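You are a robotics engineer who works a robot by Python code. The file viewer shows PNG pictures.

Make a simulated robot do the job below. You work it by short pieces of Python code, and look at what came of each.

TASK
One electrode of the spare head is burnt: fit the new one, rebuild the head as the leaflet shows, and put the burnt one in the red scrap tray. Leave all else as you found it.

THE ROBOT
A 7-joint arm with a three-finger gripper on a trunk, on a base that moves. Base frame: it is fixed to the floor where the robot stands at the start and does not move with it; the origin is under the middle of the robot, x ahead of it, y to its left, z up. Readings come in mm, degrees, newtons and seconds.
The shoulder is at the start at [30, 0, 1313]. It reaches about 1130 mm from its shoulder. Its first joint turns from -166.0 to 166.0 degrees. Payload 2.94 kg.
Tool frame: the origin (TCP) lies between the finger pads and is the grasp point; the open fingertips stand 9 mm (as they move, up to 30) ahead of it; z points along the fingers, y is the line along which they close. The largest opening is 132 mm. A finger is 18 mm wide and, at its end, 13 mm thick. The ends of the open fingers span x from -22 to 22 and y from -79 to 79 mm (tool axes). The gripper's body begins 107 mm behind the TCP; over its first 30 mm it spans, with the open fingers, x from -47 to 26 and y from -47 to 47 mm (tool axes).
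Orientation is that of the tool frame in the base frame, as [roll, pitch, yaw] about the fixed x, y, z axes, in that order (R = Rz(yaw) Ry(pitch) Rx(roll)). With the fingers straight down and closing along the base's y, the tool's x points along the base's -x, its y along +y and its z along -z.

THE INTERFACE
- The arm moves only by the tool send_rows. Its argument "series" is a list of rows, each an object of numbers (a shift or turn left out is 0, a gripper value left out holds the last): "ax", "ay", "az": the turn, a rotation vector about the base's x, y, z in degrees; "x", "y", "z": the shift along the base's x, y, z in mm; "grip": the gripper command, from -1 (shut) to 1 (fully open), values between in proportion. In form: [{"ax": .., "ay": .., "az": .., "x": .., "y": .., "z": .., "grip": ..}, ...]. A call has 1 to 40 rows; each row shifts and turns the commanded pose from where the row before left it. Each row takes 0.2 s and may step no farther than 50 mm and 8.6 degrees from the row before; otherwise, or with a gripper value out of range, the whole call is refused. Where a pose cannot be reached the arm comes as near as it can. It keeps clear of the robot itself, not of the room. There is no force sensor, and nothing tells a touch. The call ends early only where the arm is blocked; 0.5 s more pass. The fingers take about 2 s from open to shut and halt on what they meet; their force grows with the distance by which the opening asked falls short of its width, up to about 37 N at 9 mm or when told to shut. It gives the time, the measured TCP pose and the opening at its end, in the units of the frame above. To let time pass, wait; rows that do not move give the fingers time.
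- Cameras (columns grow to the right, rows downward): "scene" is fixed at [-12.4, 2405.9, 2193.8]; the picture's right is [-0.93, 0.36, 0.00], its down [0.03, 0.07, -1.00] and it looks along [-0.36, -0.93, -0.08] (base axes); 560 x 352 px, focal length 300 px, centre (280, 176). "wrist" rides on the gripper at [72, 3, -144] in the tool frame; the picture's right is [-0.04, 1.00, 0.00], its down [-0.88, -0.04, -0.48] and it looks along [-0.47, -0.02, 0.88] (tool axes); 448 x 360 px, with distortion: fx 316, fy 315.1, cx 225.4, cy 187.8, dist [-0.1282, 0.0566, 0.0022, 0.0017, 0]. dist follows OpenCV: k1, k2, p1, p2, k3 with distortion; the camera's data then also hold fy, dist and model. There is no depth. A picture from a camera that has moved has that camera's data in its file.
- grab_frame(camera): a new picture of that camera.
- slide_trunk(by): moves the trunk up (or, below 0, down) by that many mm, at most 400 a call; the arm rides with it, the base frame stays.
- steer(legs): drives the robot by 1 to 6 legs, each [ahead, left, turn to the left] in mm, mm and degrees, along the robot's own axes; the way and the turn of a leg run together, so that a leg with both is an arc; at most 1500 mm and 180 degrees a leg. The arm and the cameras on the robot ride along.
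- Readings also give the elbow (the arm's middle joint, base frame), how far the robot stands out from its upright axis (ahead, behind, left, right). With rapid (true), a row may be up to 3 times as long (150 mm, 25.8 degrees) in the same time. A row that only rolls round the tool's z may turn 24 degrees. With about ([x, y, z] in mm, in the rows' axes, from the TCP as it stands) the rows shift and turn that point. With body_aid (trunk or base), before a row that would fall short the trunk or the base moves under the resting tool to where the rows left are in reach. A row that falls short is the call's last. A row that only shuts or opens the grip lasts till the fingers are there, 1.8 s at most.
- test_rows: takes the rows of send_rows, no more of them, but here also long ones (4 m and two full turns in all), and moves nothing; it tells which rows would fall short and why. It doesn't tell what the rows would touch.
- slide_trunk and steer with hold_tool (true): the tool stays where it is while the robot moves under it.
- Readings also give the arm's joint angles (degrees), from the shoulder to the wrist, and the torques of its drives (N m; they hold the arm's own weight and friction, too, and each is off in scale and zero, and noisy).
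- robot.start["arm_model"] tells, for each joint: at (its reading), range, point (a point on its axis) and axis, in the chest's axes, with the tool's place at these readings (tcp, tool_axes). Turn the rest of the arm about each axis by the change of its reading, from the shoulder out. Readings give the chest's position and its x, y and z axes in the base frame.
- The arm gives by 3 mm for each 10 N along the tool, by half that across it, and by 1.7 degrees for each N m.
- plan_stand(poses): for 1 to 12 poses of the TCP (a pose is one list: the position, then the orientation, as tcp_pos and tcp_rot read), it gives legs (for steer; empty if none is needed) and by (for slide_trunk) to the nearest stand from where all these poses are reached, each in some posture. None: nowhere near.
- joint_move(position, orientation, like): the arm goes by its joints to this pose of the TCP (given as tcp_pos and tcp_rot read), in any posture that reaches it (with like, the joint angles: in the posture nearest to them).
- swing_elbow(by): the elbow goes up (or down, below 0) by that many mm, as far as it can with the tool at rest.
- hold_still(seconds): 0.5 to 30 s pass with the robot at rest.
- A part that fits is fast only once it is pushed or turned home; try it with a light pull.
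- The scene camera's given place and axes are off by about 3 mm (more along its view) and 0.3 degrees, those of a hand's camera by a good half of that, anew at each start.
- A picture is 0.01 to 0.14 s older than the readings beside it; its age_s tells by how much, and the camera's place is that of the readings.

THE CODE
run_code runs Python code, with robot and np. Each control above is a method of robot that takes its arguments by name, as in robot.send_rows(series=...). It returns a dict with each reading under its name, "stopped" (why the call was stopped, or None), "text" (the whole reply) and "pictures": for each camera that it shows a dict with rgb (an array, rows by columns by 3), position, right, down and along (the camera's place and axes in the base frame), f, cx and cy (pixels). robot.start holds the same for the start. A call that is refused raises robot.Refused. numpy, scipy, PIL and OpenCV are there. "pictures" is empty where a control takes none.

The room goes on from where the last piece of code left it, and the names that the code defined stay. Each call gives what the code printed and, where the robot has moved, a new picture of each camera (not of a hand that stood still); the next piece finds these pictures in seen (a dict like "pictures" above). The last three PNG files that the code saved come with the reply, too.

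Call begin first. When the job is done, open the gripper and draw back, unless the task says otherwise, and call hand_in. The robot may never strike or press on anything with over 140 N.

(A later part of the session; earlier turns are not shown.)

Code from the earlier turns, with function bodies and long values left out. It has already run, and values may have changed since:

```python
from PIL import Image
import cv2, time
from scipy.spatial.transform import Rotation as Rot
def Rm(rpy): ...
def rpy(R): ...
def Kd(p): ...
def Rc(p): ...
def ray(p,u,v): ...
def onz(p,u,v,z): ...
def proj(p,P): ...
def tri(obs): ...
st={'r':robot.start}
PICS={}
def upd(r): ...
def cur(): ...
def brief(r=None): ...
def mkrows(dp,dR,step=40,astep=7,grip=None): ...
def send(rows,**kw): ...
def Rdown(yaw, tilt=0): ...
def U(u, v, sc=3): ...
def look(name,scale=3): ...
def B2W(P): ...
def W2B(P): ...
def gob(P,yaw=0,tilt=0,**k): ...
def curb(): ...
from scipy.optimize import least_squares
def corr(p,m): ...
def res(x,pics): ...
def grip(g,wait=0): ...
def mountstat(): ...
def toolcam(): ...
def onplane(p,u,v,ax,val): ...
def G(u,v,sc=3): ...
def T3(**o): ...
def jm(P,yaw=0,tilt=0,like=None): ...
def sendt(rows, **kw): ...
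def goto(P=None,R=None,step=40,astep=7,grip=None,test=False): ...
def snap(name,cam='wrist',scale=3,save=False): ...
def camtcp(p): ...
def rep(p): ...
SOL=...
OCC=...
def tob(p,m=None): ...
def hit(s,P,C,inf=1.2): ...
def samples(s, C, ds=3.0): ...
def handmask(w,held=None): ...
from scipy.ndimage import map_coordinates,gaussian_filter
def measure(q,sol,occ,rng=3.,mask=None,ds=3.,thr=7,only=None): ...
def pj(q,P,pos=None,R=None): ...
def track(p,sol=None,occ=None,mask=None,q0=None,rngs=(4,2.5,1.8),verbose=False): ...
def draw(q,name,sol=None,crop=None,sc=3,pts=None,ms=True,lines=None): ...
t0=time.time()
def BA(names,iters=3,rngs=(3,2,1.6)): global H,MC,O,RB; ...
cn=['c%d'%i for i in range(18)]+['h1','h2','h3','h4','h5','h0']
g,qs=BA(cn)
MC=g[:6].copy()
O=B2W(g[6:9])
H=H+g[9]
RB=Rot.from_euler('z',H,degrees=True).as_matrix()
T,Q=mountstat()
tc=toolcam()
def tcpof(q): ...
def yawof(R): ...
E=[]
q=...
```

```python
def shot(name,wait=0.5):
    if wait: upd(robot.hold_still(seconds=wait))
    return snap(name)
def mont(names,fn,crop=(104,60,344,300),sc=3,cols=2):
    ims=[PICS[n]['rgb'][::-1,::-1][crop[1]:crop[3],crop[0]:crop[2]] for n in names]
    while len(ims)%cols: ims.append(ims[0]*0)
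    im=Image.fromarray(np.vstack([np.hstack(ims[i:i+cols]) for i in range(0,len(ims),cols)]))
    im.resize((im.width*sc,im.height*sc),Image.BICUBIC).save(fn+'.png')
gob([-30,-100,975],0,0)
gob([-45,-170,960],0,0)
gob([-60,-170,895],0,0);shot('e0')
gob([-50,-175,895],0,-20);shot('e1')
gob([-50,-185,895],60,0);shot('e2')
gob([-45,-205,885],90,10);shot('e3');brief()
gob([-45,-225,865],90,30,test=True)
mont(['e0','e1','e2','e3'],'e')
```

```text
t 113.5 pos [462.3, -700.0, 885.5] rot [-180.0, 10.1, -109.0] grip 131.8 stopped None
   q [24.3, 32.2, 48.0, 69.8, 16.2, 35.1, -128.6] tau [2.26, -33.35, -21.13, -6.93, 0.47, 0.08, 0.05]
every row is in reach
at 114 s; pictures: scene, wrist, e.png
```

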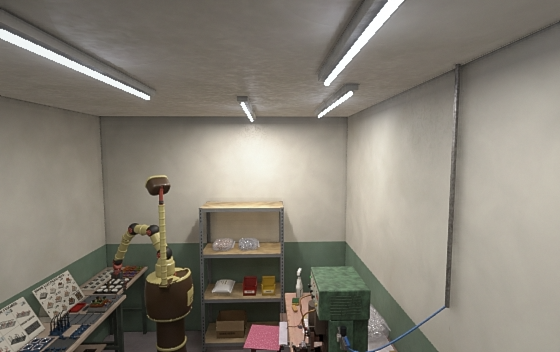

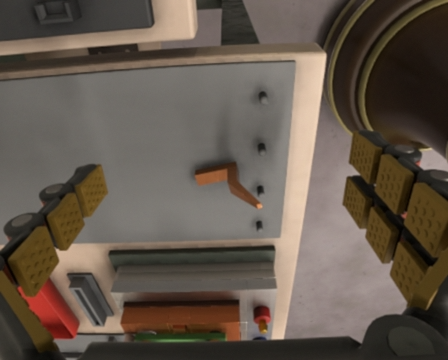

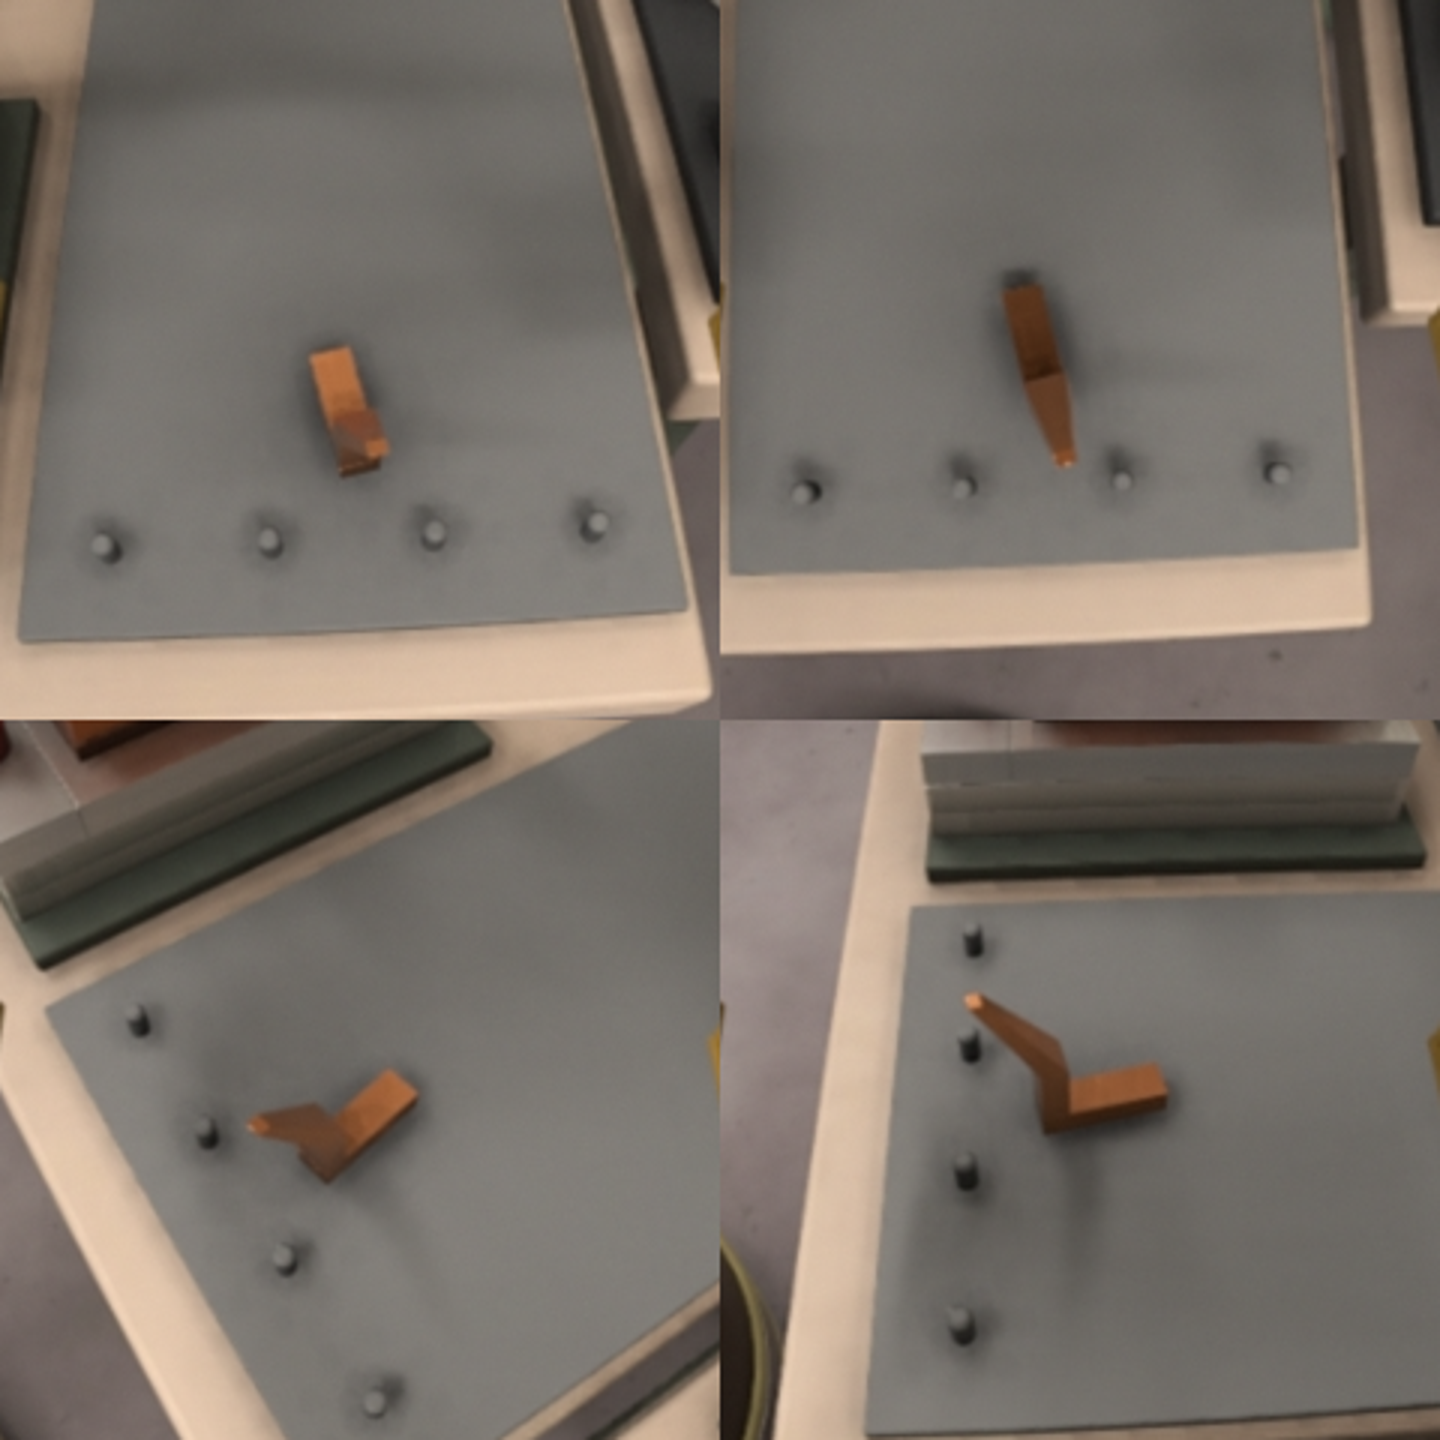

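```python
gob([-36,-215,858],99,35,test=True)
gob([-36,-215,858],99,35);shot('e4');brief()
gob([-45,-200,910],60,0)
mont(['e4'],'e',crop=(144,90,324,270),sc=7,cols=1)
mont(['e3'],'e_',crop=(144,90,324,270),sc=7,cols=1)
mont(['e1'],'e__',crop=(144,90,324,270),sc=7,cols=1)
```

```text
every row is in reach
t 115.3 pos [467.6, -713.3, 859.4] rot [-179.9, 35.1, -99.9] grip 131.8 stopped None
   q [31.9, 52.2, 39.4, 52.5, 28.6, 63.7, -151.2] tau [2.04, -38.72, -20.83, -6.84, 0.96, 0.91, 0.05]
at 117 s; pictures: scene, wrist, e.png, e_.png, e__.png
```

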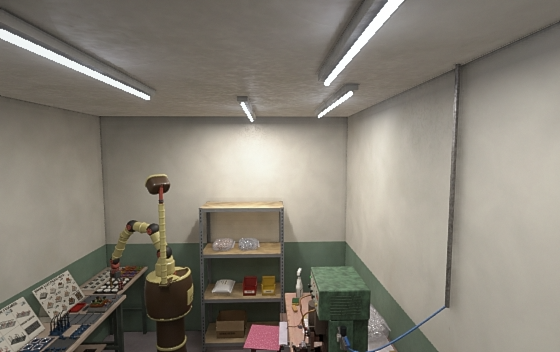

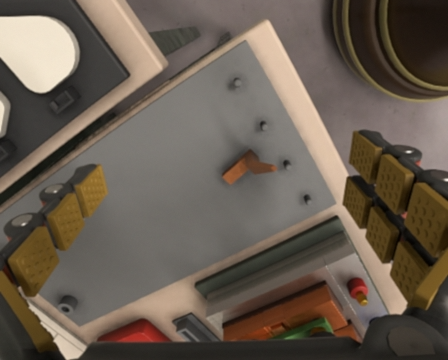

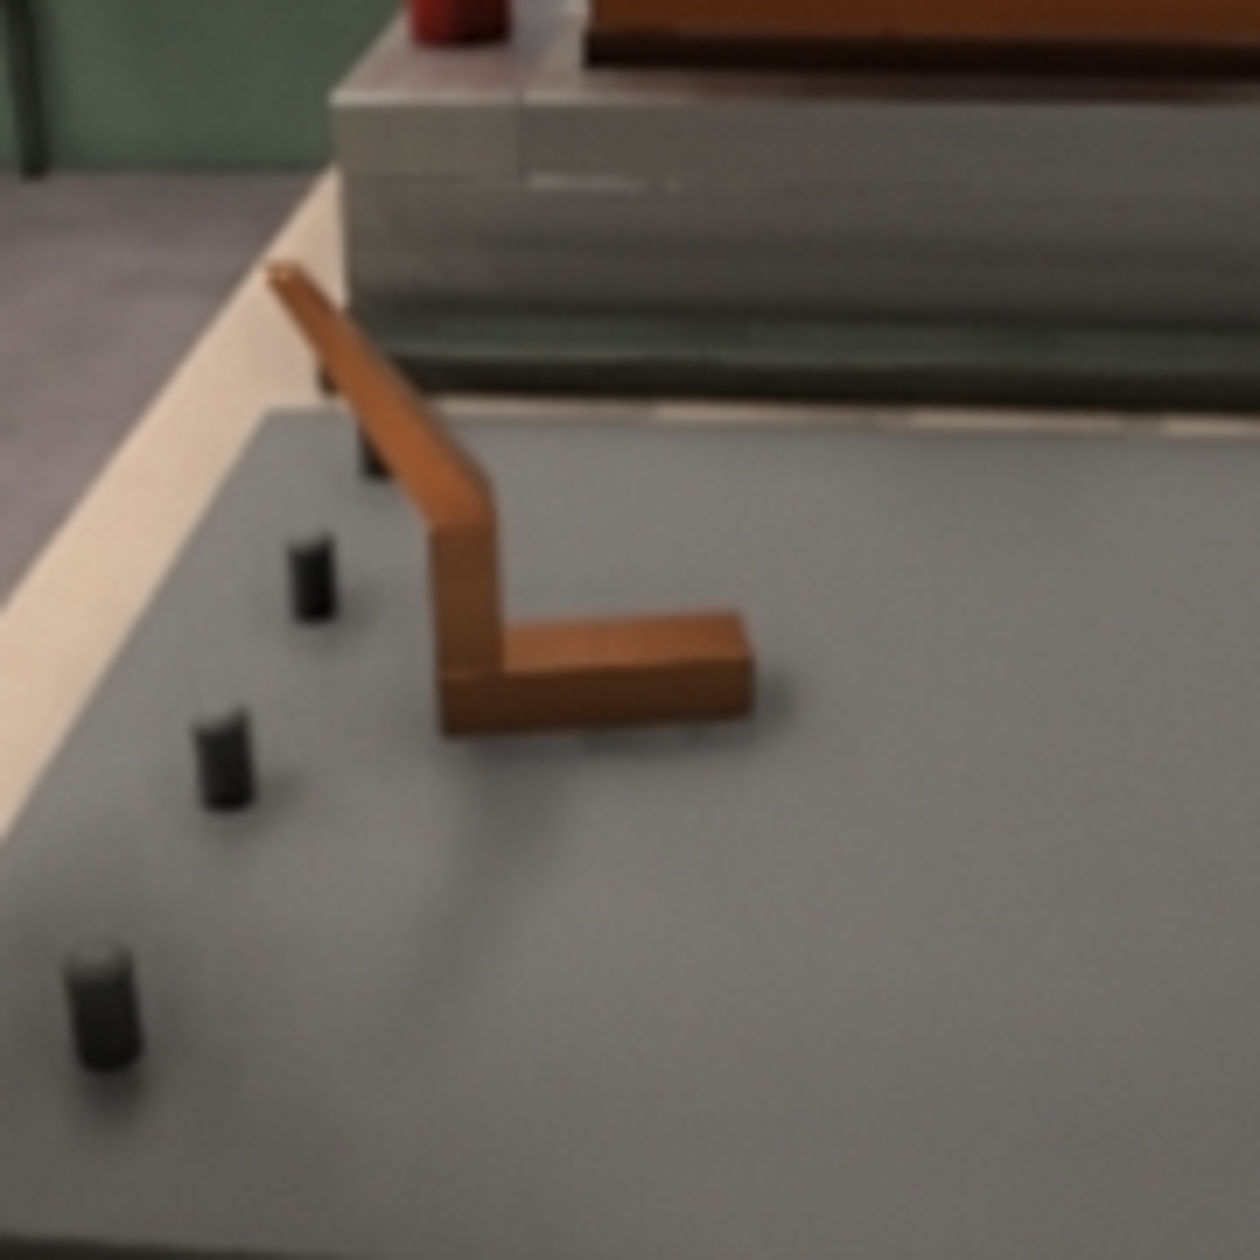

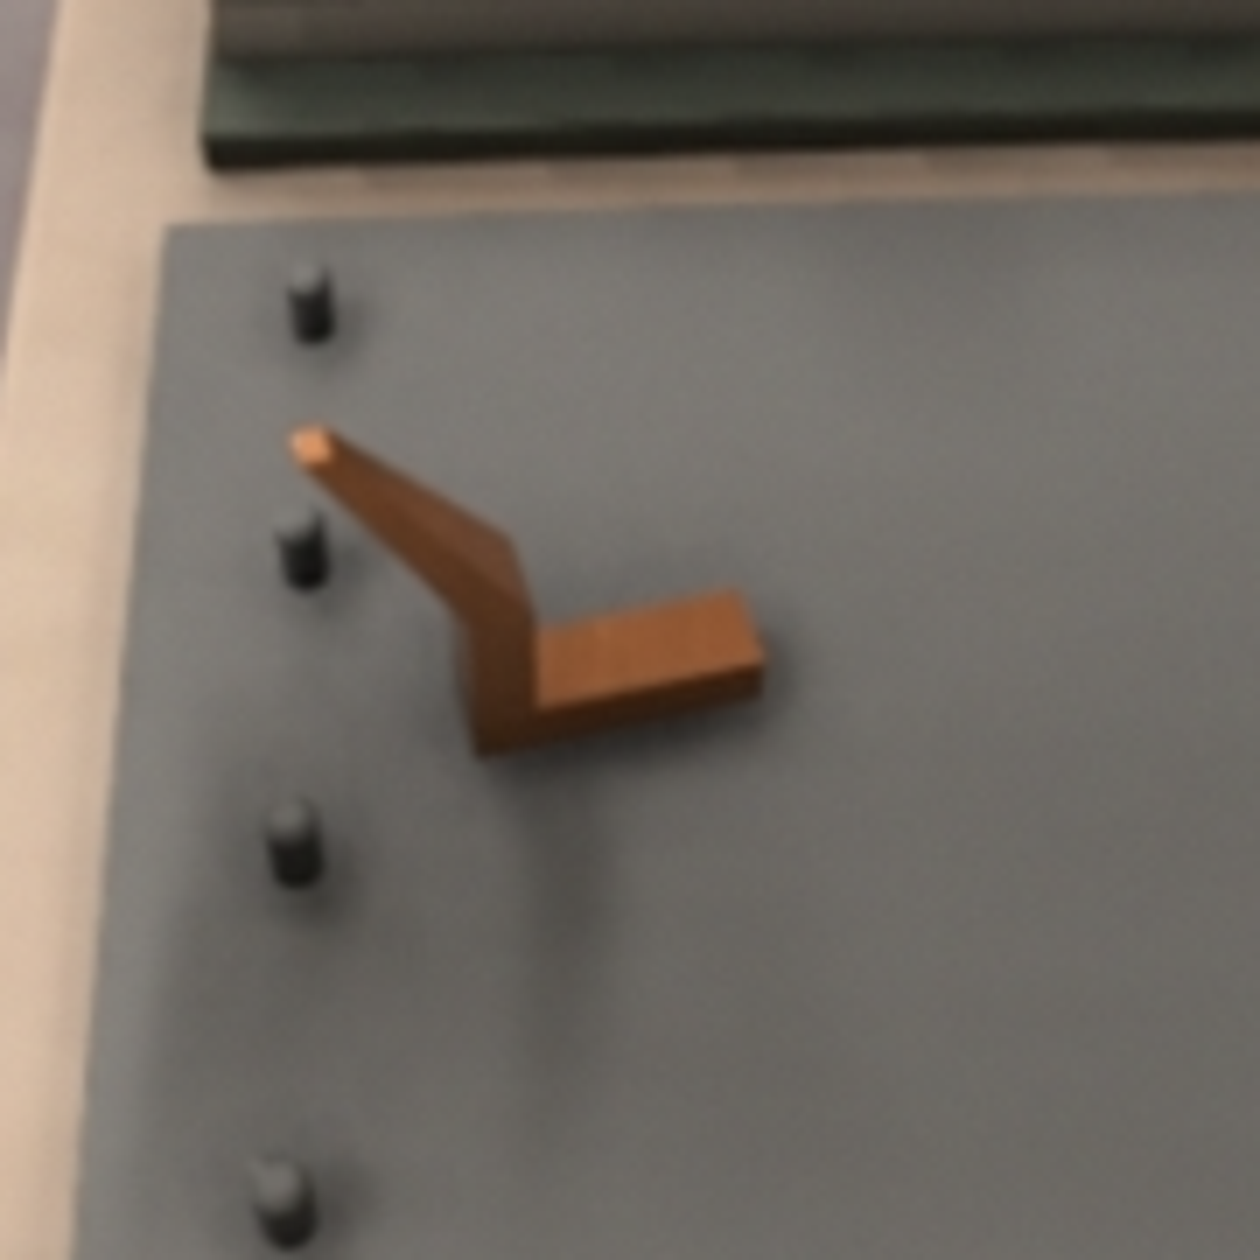

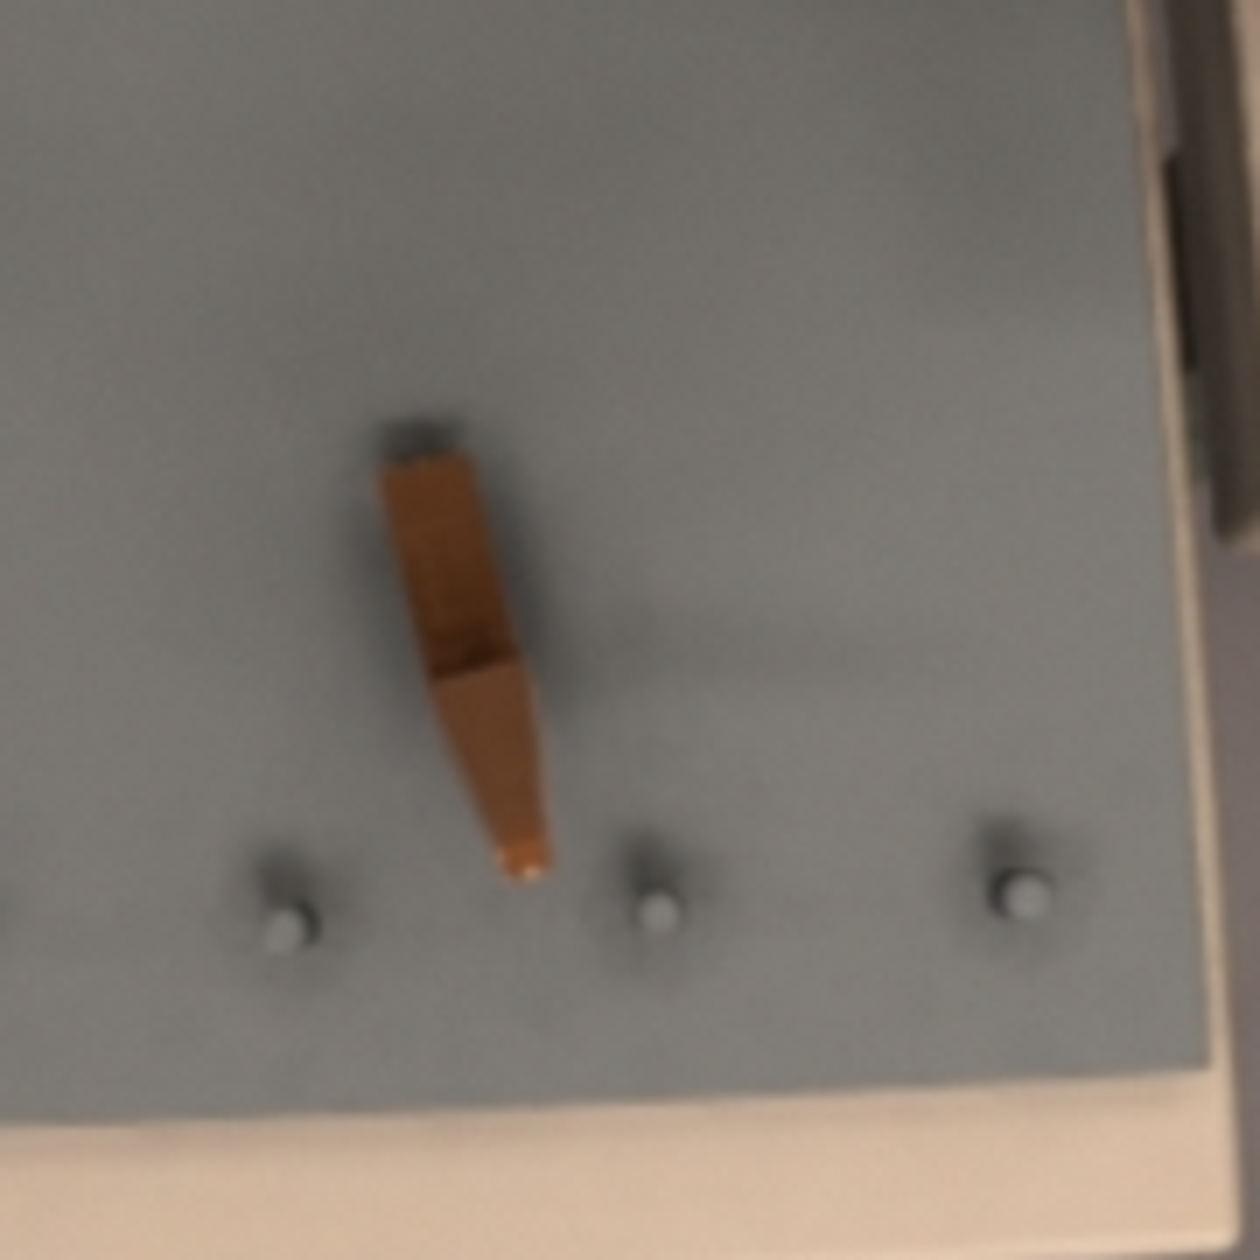

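```python
def C7(u,v,x0=144,y0=90,sc=7): return 447-((u+.5)/sc-.5+x0),359-((v+.5)/sc-.5+y0)
def C3(u,v): return C7(u%720,v%720,104,60,3)
Q={}
for n in ['e0','e1','e2','e3','e4']:
    Q[n]=track(PICS[n],verbose=True);P,R=tcpof(Q[n]);print('   ',P-W2B(PICS[n]['cP']))
def TT(**o): return tri([(Q[n],*uv) for n,uv in o.items()])
for k,o in dict(
pin1=dict(e0=C3(104,547),e1=C7(286,932),e2=C3(137,1012),e3=C7(309,281)),
pin2=dict(e0=C3(270,541),e1=C7(659,913),e2=C3(205,1123),e3=C7(300,528),e4=C7(310,538)),
pin3=dict(e0=C3(434,533),e1=C7(1027,895),e2=C3(283,1254),e3=C7(291,822),e4=C7(220,712)),
pin4=dict(e0=C3(597,522),e2=C3(375,1403),e3=C7(280,1181),e4=C7(98,957)),
).items():print(k,[onz(Q[n],*uv,830).round(1) for n,uv in o.items()])
for k,o in dict(
pin1=dict(e0=C3(104,547),e1=C3(803,492),e2=C3(137,1012),e3=C7(309,281)),
pin2=dict(e0=C3(270,541),e1=C7(286,932),e2=C3(205,1123),e3=C7(300,528),e4=C7(310,538)),
pin3=dict(e0=C3(434,533),e1=C7(659,913),e2=C3(283,1254),e3=C7(291,822),e4=C7(220,712)),
pin4=dict(e0=C3(597,522),e1=C7(1027,895),e2=C3(375,1403),e3=C7(280,1181),e4=C7(98,957)),
heelR=dict(e0=C3(349,346),e1=C7(467,453),e2=C3(418,1093),e3=C7(767,659),e4=C7(754,655)),
heelL=dict(e0=C3(310,352),e1=C7(378,465),e2=C3(391,1069),e3=C7(739,590),e4=C7(738,609)),
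toeRb=dict(e0=C3(380,469),e2=C3(328,1181),e3=C7(476,758),e4=C7(443,739)),
tip=dict(e0=C3(377,448),e1=C7(525,860),e2=C3(258,1126),e3=C7(311,444),e4=C7(283,270)),
kneeR=dict(e1=C7(526,657),e3=C7(532,603),e4=C7(497,520)),
kneeL=dict(e1=C7(431,682),e3=C7(509,536)),
).items():print(k,*TT(**o))
```

```text
track n 171 med 0.18 dx [-0.71 -0.    1.23 -0.02  0.26  0.02]
    [ 0.31 -0.03 -0.92]
track n 99 med 0.15 dx [-0.29  0.85  0.82  0.26  0.12 -0.08]
    [ 0.3  -0.58 -2.  ]
track n 301 med 0.12 dx [ 3.56  8.87 -3.2   1.68 -0.83 -0.53]
    [-0.69  1.44  3.02]
track n 246 med 0.16 dx [-0.04 -3.42 -0.3  -0.75 -0.   -0.04]
    [-1.45 -1.19 -2.14]
track n 439 med 0.38 dx [-0.51 -0.   -0.74 -0.07  0.03 -0.11]
    [-0.05 -1.77 -0.99]
pin1 [array([ -73. , -111.7,  830. ]), array([ -72.6, -148.7,  830. ]), array([ -71. , -110.9,  830. ]), array([ -71.9, -112.2,  830. ])]
pin2 [array([ -72.9, -149.3,  830. ]), array([ -72.2, -186.2,  830. ]), array([ -70.8, -147.7,  830. ]), array([ -71.9, -150.8,  830. ]), array([ -72. , -148.7,  830. ])]
pin3 [array([ -72.7, -186.3,  830. ]), array([ -72.1, -223.7,  830. ]), array([ -71.3, -186. ,  830. ]), array([ -71.8, -188.4,  830. ]), array([ -72.1, -186.5,  830. ])]
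pin4 [array([ -72.2, -223.8,  830. ]), array([ -71.5, -225.3,  830. ]), array([ -71.9, -225.7,  830. ]), array([ -72., -225.,  830.])]
pin1 [ -71.88 -110.92  828.94] [0.91 0.13 1.14 0.12]
pin2 [ -72.04 -148.78  829.48] [0.84 0.55 1.69 1.21 0.48]
pin3 [ -72.03 -186.41  829.2 ] [0.42 0.24 0.95 1.22 0.69]
pin4 [ -71.94 -224.56  829.03] [0.45 0.63 0.84 0.64 0.6 ]
heelR [ -23.16 -168.87  828.6 ] [0.23 0.9  1.57 0.84 0.2 ]
heelL [ -24.85 -159.5   828.75] [0.29 0.19 1.14 1.1  0.52]
toeRb [ -53.13 -174.94  821.34] [0.55 1.8  0.99 0.29]
tip [ -66.5  -172.43  868.39] [0.6  0.25 1.84 1.3  0.12]
kneeR [ -47.46 -173.73  844.6 ] [0.26 0.3  0.1 ]
kneeL [ -49.39 -164.53  843.58] [0.23 0.23]
at 117 s; pictures: none, as the robot has not moved
```

```python
for n,uv in dict(tipout=(218,1355-720),k1c=(198,1326-720),k1o=(158,1320-720),k2c=(157,1266-720),k2o=(117,1255-720),k3c=(128,1178-720),k3o=(60,1165-720)).items():print(n,onplane(tc,*G(*uv),0,22))
for n,uv in dict(tipout=(496,1280-720),k1c=(517,1238-720),k1o=(555,1235-720),k2o=(594,1160-720),k3o=(647,1050-720)).items():print(n,onplane(tc,*G(*uv),0,9))
BIAS=np.array([0,.54,-.46]);RBIAS=Rot.from_rotvec([-.1,.1,0],degrees=True).as_matrix()
def prior(p,usecmd=True):
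    q=tob(p)
    if usecmd and 'cP' in p:
        R=RBIAS@RB.T@p['cR'];P=W2B(p['cP'])+BIAS;tc=toolcam()
        pos=P+R@tc['position'];R2=R@Rc(tc)
        if np.linalg.norm(pos-q['position'])<3.5:
            d=np.r_[Rc(q).T@(pos-q['position']),Rot.from_matrix(Rc(q).T@R2).as_rotvec(degrees=True)]
            q=corr(q,d*np.array([.45,.45,.45,.25,.25,.25]))
    return q
def track(p,sol=None,occ=None,mask=None,q0=None,rngs=(2.5,1.8,1.6),verbose=False,held=None):
    sol=SOL if sol is None else sol;occ=OCC if occ is None else occ
    q0=q0 or prior(p);q=dict(q0);x=np.zeros(6)
    if mask is None: mask=handmask(p.get('w',132),held)
    for rng in rngs:
        ms=measure(q,sol,occ,rng,mask)
        P=np.array([m[1]@np.array(sol[m[0]][1:],float) for m in ms]);uv=np.array([m[2] for m in ms]);nn=np.array([m[3] for m in ms]);w=np.array([m[4] for m in ms])
        for it in range(6):
            fr=lambda q:((pj(q,P)-uv)*nn).sum(1)
            q=corr(q0,x);r=fr(q);J=np.stack([(fr(corr(q0,x+e*.01))-r)/.01 for e in np.eye(6)],1)
            W_=w/.7/np.sqrt(1+(r/.4)**2);sg=np.repeat([.55,.08],3)
            Hs=(J*W_[:,None]).T@(J*W_[:,None])+np.diag(1/sg**2)
            x=x-np.linalg.solve(Hs,(J*W_[:,None]).T@(r*W_)+x/sg**2)
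        q=corr(q0,x)
    q['n']=len(ms);q['rms']=float(np.median(abs(r)));q['ms']=ms;q['dx']=x
    if verbose:print('track n',q['n'],'med',round(q['rms'],2),'dx',x)
    return q
for n in ['e0','e1','e2','e3','e4']:
    Q[n]=track(PICS[n],verbose=True);P,R=tcpof(Q[n]);print('   ',P-W2B(PICS[n]['cP']))
draw(Q['e0'],'o1');draw(Q['e4'],'o2')
# clearance of fingers against the electrode
EL=np.array([[s*w,b,z] for s in(-1,1) for w,b,z in [(4.8,22.5,z) for z in range(880,898,2)]+[(4.8,16.5,z) for z in range(880,898,2)]+[(4.8-2.8*t,22.5-17.5*t,897.5+24.5*t) for t in np.linspace(0,1,13)]+[(4.8-2.8*t,16.5-14.5*t,897.5+24.5*t) for t in np.linspace(0,1,13)]])
EL=np.r_[EL,EL*[1,-1,1]]
def clear(c,yaw,w,tipz,pts=EL):
    R=Rdown(yaw);X=(pts-np.array([c[0],c[1],tipz]))@R;h=w/2;best=99
    for lo,hi in [((-22.5,h,-12),(22.5,h+13,0)),((-23,h,-80),(23,h+17,-12)),((-9.5,-h-13,-12),(9.5,-h,0)),((-10,-h-17,-80),(10,-h,-12))]:
        d=np.maximum(np.maximum(np.array(lo)-X,X-np.array(hi)),0);best=min(best,np.linalg.norm(d,axis=1).min())
    return best
for y in range(-170,171,10):print(y,[round(clear(c,y,w,896.5),1) for c in((-30,31),(30,31)) for w in(25,34)])
```

```text
tipout [22.   25.89 16.51]
k1c [22.   27.15  1.03]
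k1o [22.  33.  -2.4]
k2c [ 22.    29.16 -23.98]
k2o [ 22.    33.79 -28.15]
k3c [ 22.    27.79 -49.53]
k3o [ 22.    34.67 -53.11]
tipout [  9.   -24.95  18.79]
k1c [  9.   -26.     0.19]
k1o [  9.   -32.39  -0.36]
k2o [  9.   -33.23 -26.03]
k3o [  9.   -33.7  -52.92]
track n 170 med 0.21 dx [ 0.13  0.17  0.73 -0.    0.04 -0.01]
    [ 0.33  0.48 -0.7 ]
track n 100 med 0.17 dx [-0.12 -0.03  0.97  0.04 -0.02 -0.01]
    [ 0.02 -0.42 -1.85]
track n 304 med 0.16 dx [-0.03 -0.49 -0.99  0.02 -0.01 -0.07]
    [-0.8  -1.02 -0.62]
track n 242 med 0.23 dx [ 0.16 -0.49 -1.36 -0.04  0.05 -0.07]
    [-1.05 -0.81 -0.16]
track n 430 med 0.42 dx [-0.09 -0.82 -1.02 -0.09  0.02 -0.1 ]
    [-0.14 -1.57 -1.03]
-170 [np.float64(0.0), np.float64(0.0), np.float64(5.5), np.float64(6.7)]
-160 [np.float64(0.0), np.float64(0.0), np.float64(9.1), np.float64(11.0)]
-150 [np.float64(0.0), np.float64(0.0), np.float64(12.8), np.float64(15.8)]
-140 [np.float64(0.0), np.float64(0.0), np.float64(15.5), np.float64(16.9)]
-130 [np.float64(0.0), np.float64(0.0), np.float64(13.2), np.float64(13.6)]
-120 [np.float64(0.6), np.float64(0.0), np.float64(10.5), np.float64(10.5)]
-110 [np.float64(1.0), np.float64(0.0), np.float64(7.1), np.float64(7.1)]
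-100 [np.float64(0.0), np.float64(0.0), np.float64(3.2), np.float64(3.2)]
-90 [np.float64(0.0), np.float64(0.0), np.float64(0.0), np.float64(0.0)]
-80 [np.float64(0.0), np.float64(0.0), np.float64(0.8), np.float64(0.0)]
-70 [np.float64(0.0), np.float64(0.0), np.float64(1.0), np.float64(0.0)]
-60 [np.float64(0.0), np.float64(0.0), np.float64(0.6), np.float64(0.0)]
-50 [np.float64(0.2), np.float64(3.2), np.float64(0.2), np.float64(0.0)]
-40 [np.float64(3.6), np.float64(7.7), np.float64(0.8), np.float64(0.0)]
-30 [np.float64(8.1), np.float64(12.3), np.float64(3.1), np.float64(1.4)]
-20 [np.float64(12.6), np.float64(16.9), np.float64(7.5), np.float64(6.8)]
-10 [np.float64(16.9), np.float64(19.2), np.float64(12.4), np.float64(12.3)]
0 [np.float64(15.7), np.float64(15.9), np.float64(15.7), np.float64(15.9)]
10 [np.float64(12.4), np.float64(12.3), np.float64(16.9), np.float64(19.2)]
20 [np.float64(7.5), np.float64(6.8), np.float64(12.6), np.float64(16.9)]
30 [np.float64(3.1), np.float64(1.4), np.float64(8.1), np.float64(12.3)]
40 [np.float64(0.8), np.float64(0.0), np.float64(3.6), np.float64(7.7)]
50 [np.float64(0.2), np.float64(0.0), np.float64(0.2), np.float64(3.2)]
60 [np.float64(0.6), np.float64(0.0), np.float64(0.0), np.float64(0.0)]
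70 [np.float64(1.0), np.float64(0.0), np.float64(0.0), np.float64(0.0)]
80 [np.float64(0.8), np.float64(0.0), np.float64(0.0), np.float64(0.0)]
90 [np.float64(0.0), np.float64(0.0), np.float64(0.0), np.float64(0.0)]
100 [np.float64(3.2), np.float64(3.2), np.float64(0.0), np.float64(0.0)]
110 [np.float64(7.1), np.float64(7.1), np.float64(1.0), np.float64(0.0)]
120 [np.float64(10.5), np.float64(10.5), np.float64(0.6), np.float64(0.0)]
130 [np.float64(13.2), np.float64(13.6), np.float64(0.0), np.float64(0.0)]
140 [np.float64(15.5), np.float64(16.9), np.float64(0.0), np.float64(0.0)]
150 [np.float64(12.8), np.float64(15.8), np.float64(0.0), np.float64(0.0)]
160 [np.float64(9.1), np.float64(11.0), np.float64(0.0), np.float64(0.0)]
170 [np.float64(5.5), np.float64(6.7), np.float64(0.0), np.float64(0.0)]
at 117 s; pictures: o1.png, o2.png
```

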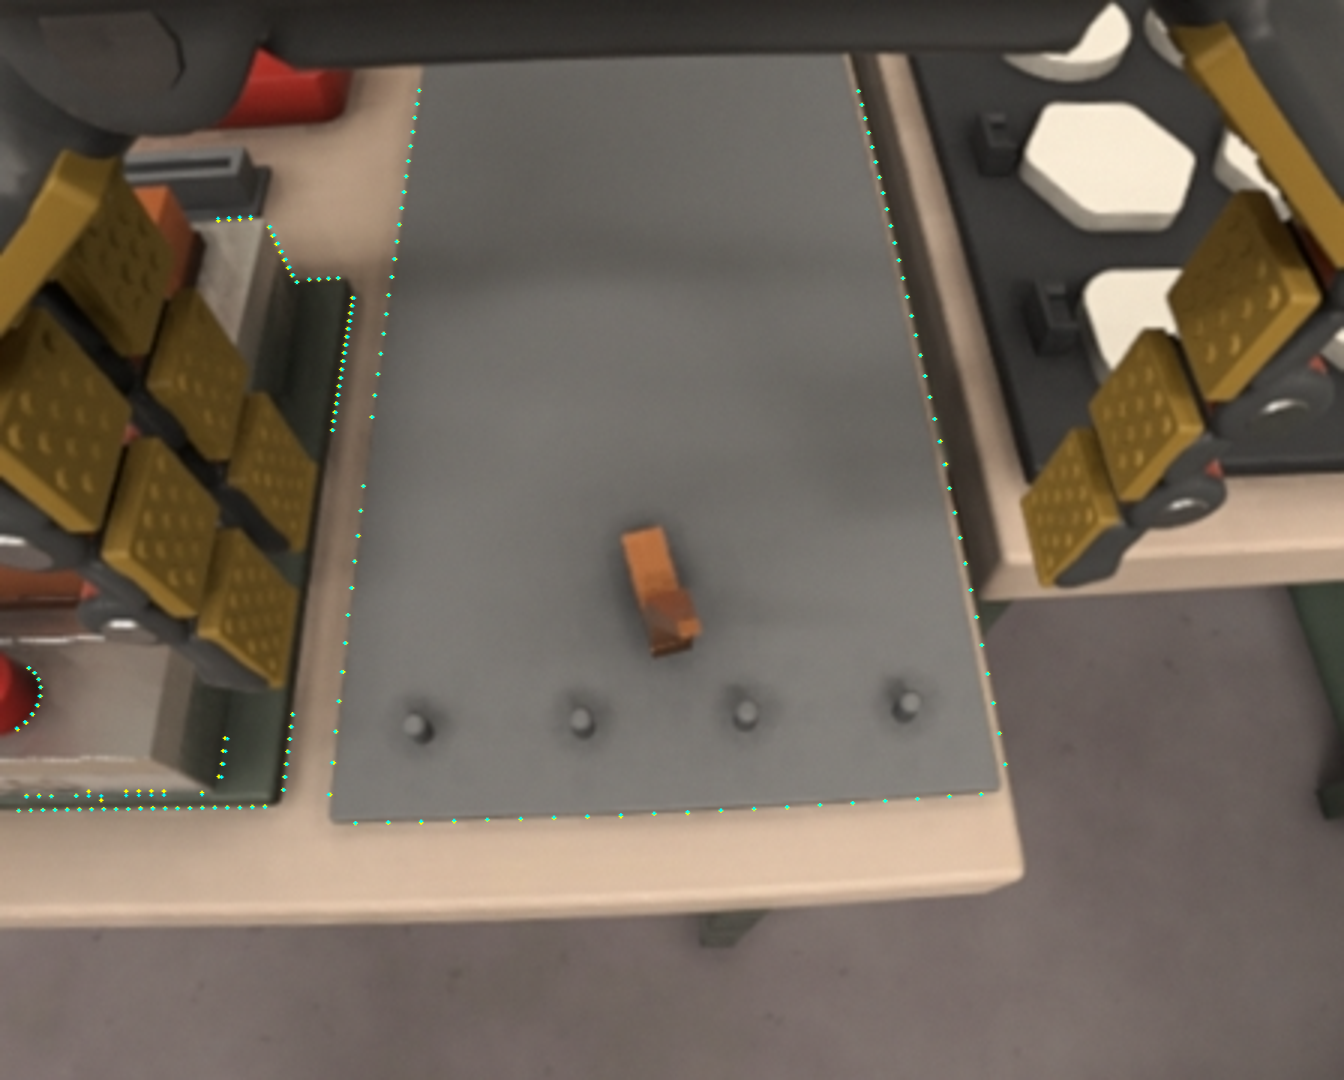

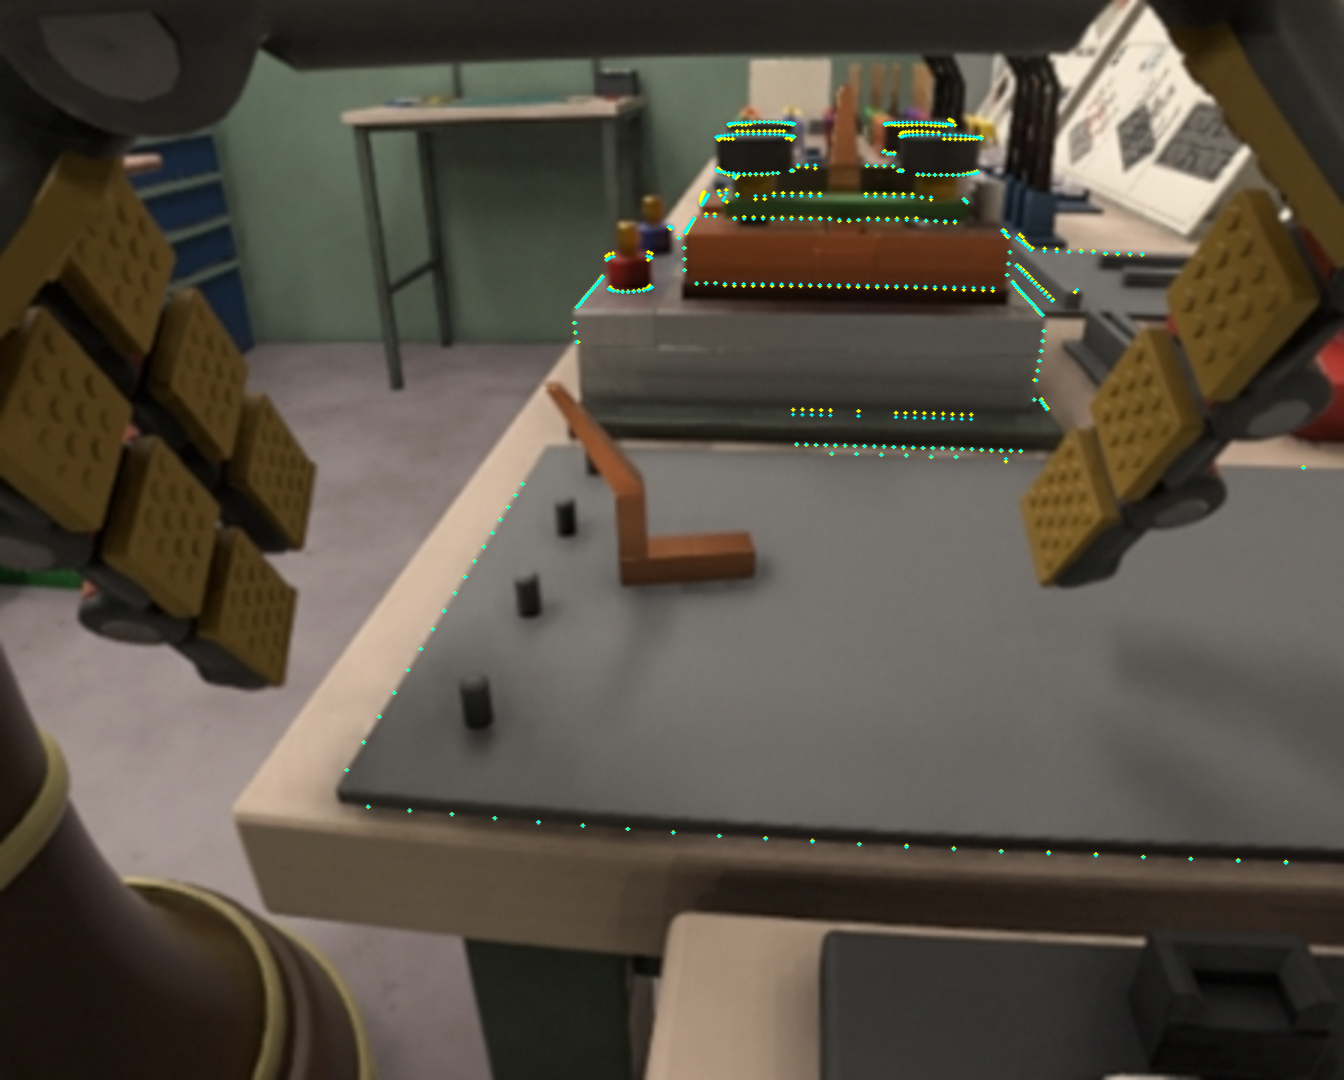

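```python
TM=np.array([72.1,2.9,-143.6]);BIAS=np.array([0,.3,-.5])
def gw(w): return float(np.clip(w/66.-1,-1,1))
def where(name=None,held=None,wait=0.5,quiet=False):
    p=shot(name or 'tmp',wait);q=track(p,held=held);P,R=tcpof(q);y,ln=yawof(R)
    if not quiet: print('TCP',P,'yaw %.2f'%y,'lean',ln,'| -cmd',P-W2B(p['cP']),'n',q['n'],'med %.2f'%q['rms'],'w',p['w'],'tau',p['tau'])
    st['q']=q
    return P,R,q
def rel(d,dyaw=0,step=40,astep=7,grip=None):
    return goto(st['P']+RB@np.array(d,float),Rot.from_euler('z',dyaw,degrees=True).as_matrix()@st['R'],step,astep,grip)
def servo(T,n=3,tol=.25,axes=(1,1,1),held=None,name=None,off=(0,0,0)):
    for i in range(n+1):
        P,R,q=where(name,held);e=(np.array(T)-(P+R@np.array(off,float)))*axes
        if np.abs(e).max()<tol or i==n:break
        rel(np.clip(e,-3,3))
    return P,R,q
gob([-45,-150,985],20,0)
gob([-30,31,975],-30,0);grip(gw(40))
gob([-30,31,946],-30,0)
P,R,q=servo([-30,31,946],name='n0');draw(q,'o1')
```

```text
TCP [-31.06  31.16 946.19] yaw -29.94 lean [-0.1  -0.17] | -cmd [-1.06  0.16  0.19] n 485 med 0.13 w 40.2 tau [2.0, -31.21, -20.74, -6.69, 0.36, -0.32, 0.0]
TCP [-30.37  30.06 945.84] yaw -29.95 lean [-0.14 -0.16] | -cmd [-1.43 -0.78  0.04] n 477 med 0.12 w 40.2 tau [2.0, -30.44, -21.03, -7.22, 0.37, -0.24, -0.01]
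TCP [-30.19  31.08 946.  ] yaw -29.96 lean [-0.13 -0.18] | -cmd [-1.61 -0.7   0.04] n 482 med 0.12 w 40.2 tau [1.97, -30.56, -20.69, -7.08, 0.37, -0.32, 0.02]
at 127 s; pictures: scene, wrist, o1.png
```

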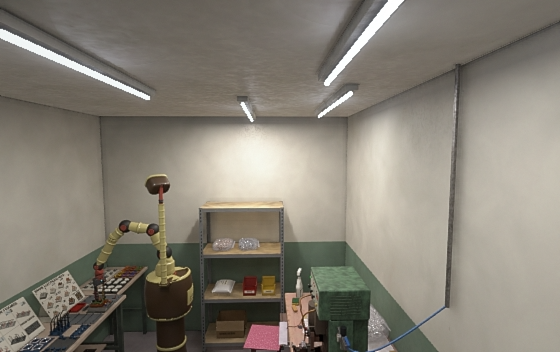

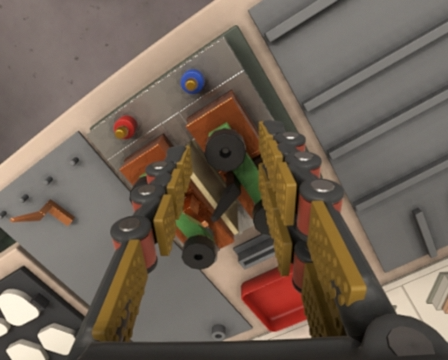

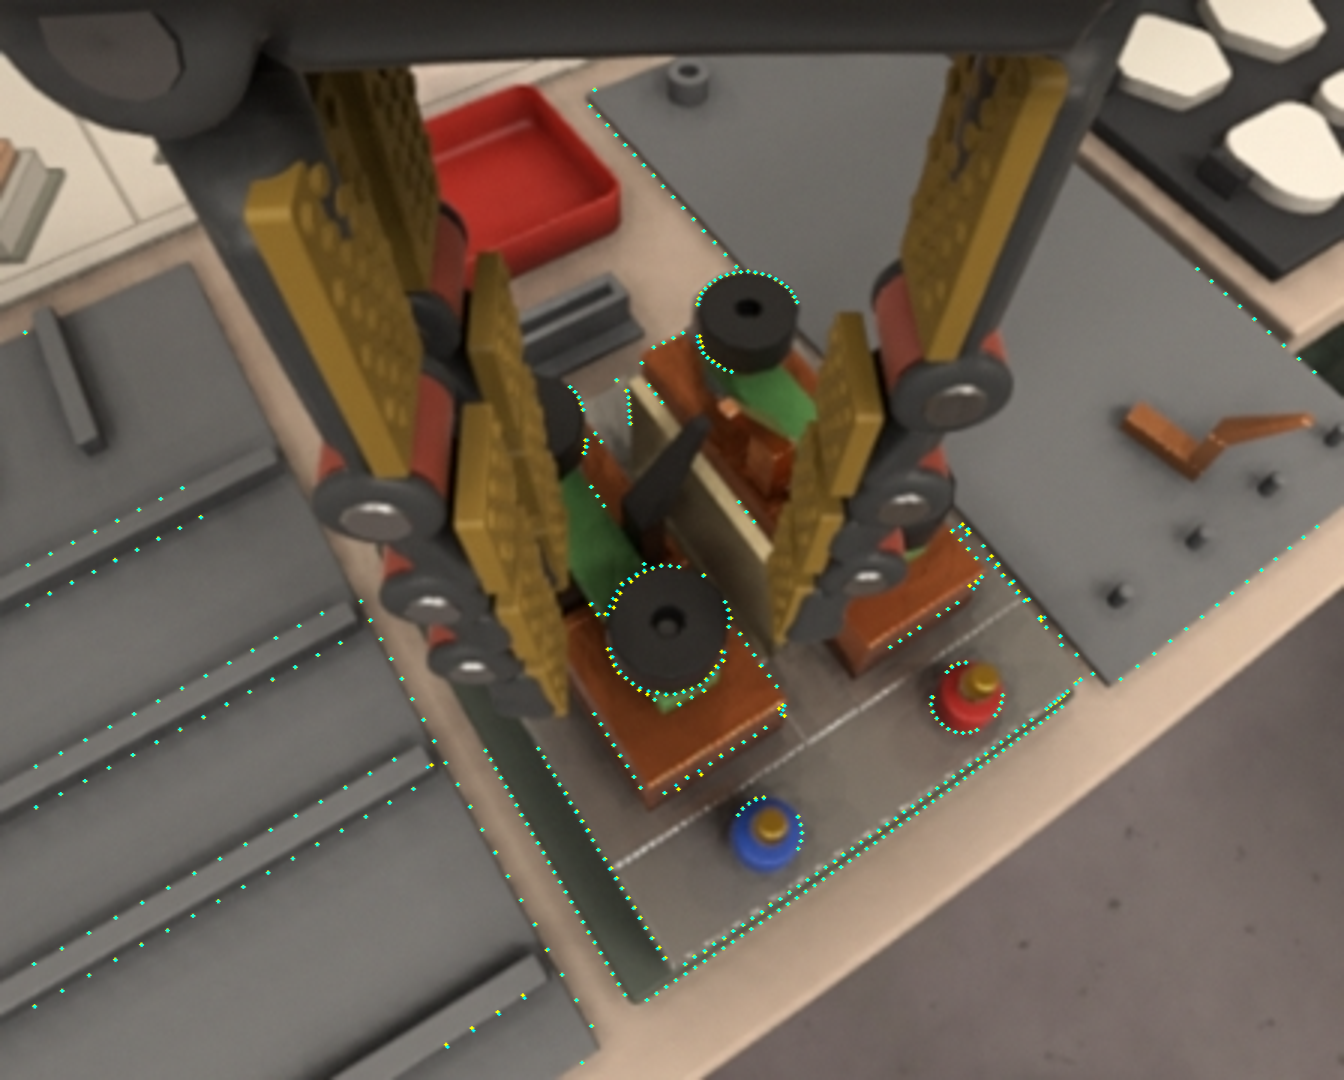

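```python
grip(gw(34))
rel([0,0,-19],step=8)
P,R,q=servo([-30,31,927],name='n1',n=2)
grip(gw(15),0.5);P,R,q=where('n2')
rel([0,0,3],step=1.5);P,R,q=where('n3')
mont(['n1','n2','n3'],'o1',crop=(164,140,284,300),sc=4,cols=3)
```

```text
TCP [-30.62  30.88 926.91] yaw -29.93 lean [-0.26 -0.26] | -cmd [-2.04 -0.9  -0.05] n 423 med 0.13 w 33.6 tau [1.93, -30.92, -20.85, -6.93, 0.35, -0.2, 0.01]
TCP [-30.4   31.76 927.21] yaw -29.93 lean [-0.29 -0.23] | -cmd [-2.44 -0.14  0.15] n 416 med 0.13 w 33.6 tau [2.03, -31.35, -20.81, -6.6, 0.36, -0.24, 0.01]
TCP [-29.44  30.82 926.8 ] yaw -29.91 lean [-0.24 -0.28] | -cmd [-1.88 -0.32 -0.05] n 424 med 0.13 w 33.6 tau [2.08, -31.14, -20.96, -6.74, 0.35, -0.25, -0.02]
TCP [-29.52  30.28 927.01] yaw -29.94 lean [-0.37 -0.36] | -cmd [-1.95 -0.86  0.16] n 421 med 0.12 w 24.0 tau [0.91, -32.32, -21.3, -7.1, 0.73, -0.74, -0.09]
TCP [-29.52  30.26 927.12] yaw -29.88 lean [-0.34 -0.29] | -cmd [-1.96 -0.88 -2.72] n 427 med 0.11 w 24.0 tau [0.62, -35.03, -23.44, -8.26, 0.85, -0.54, -0.01]
at 135 s; pictures: scene, wrist, o1.png
```

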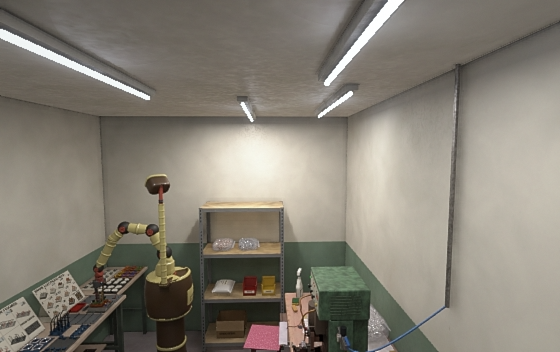

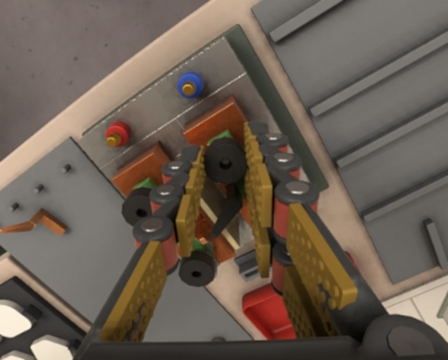

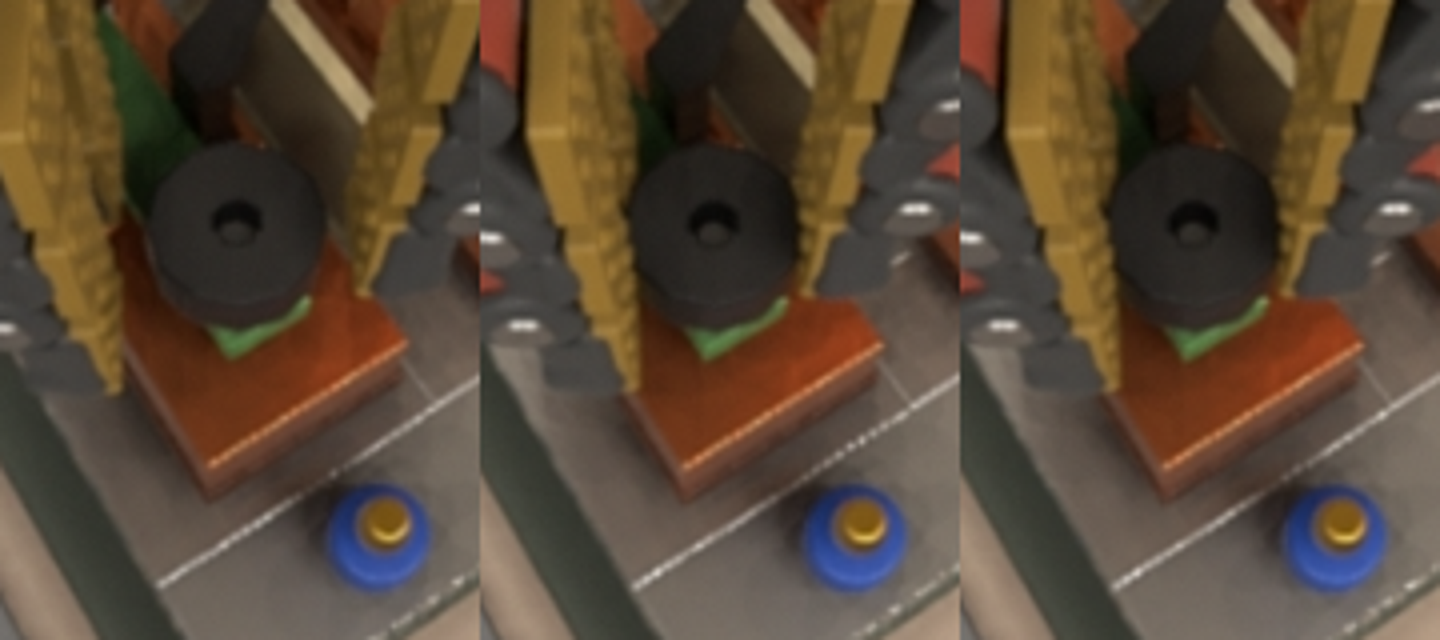

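```python
rel([0,0,-2.3],step=1.5)
def turn(d,dz=0,astep=6,ab=None):
    n=int(np.ceil(abs(d)/astep))
    rows=[dict(az=d/n,z=dz/n) for i in range(n)]
    if ab is None: return sendt(rows)
    return sendt(rows,about=[float(v) for v in st['R']@np.array(ab,float)])
for i,d in enumerate((8,16,16,14)):
    turn(d,0,astep=4,ab=[.5,.4,0]);P,R,q=where('n%d'%(4+i))
mont(['n4','n5','n6','n7'],'o1',crop=(164,140,284,300),sc=4,cols=4)
```

```text
TCP [-29.48  30.2  927.05] yaw -22.32 lean [-0.41 -0.29] | -cmd [-1.99 -0.97 -0.5 ] n 430 med 0.15 w 24.0 tau [2.51, -32.3, -22.9, -8.77, 0.34, -0.93, -0.08]
TCP [-29.32  30.43 927.  ] yaw -6.09 lean [-0.09 -0.31] | -cmd [-1.98 -0.85 -0.54] n 438 med 0.17 w 24.0 tau [2.15, -32.32, -21.46, -7.22, 0.47, -0.48, -0.08]
TCP [-29.15  30.61 927.13] yaw 10.00 lean [-0.2  -0.26] | -cmd [-1.91 -0.82 -0.41] n 484 med 0.14 w 24.0 tau [2.4, -32.53, -23.08, -8.91, 0.13, -0.96, 0.01]
TCP [-29.12  30.78 927.18] yaw 24.12 lean [-0.24 -0.14] | -cmd [-1.94 -0.79 -0.37] n 579 med 0.15 w 24.0 tau [2.34, -33.11, -22.97, -8.77, 0.05, -1.15, 0.0]
at 141 s; pictures: scene, wrist, o1.png
```

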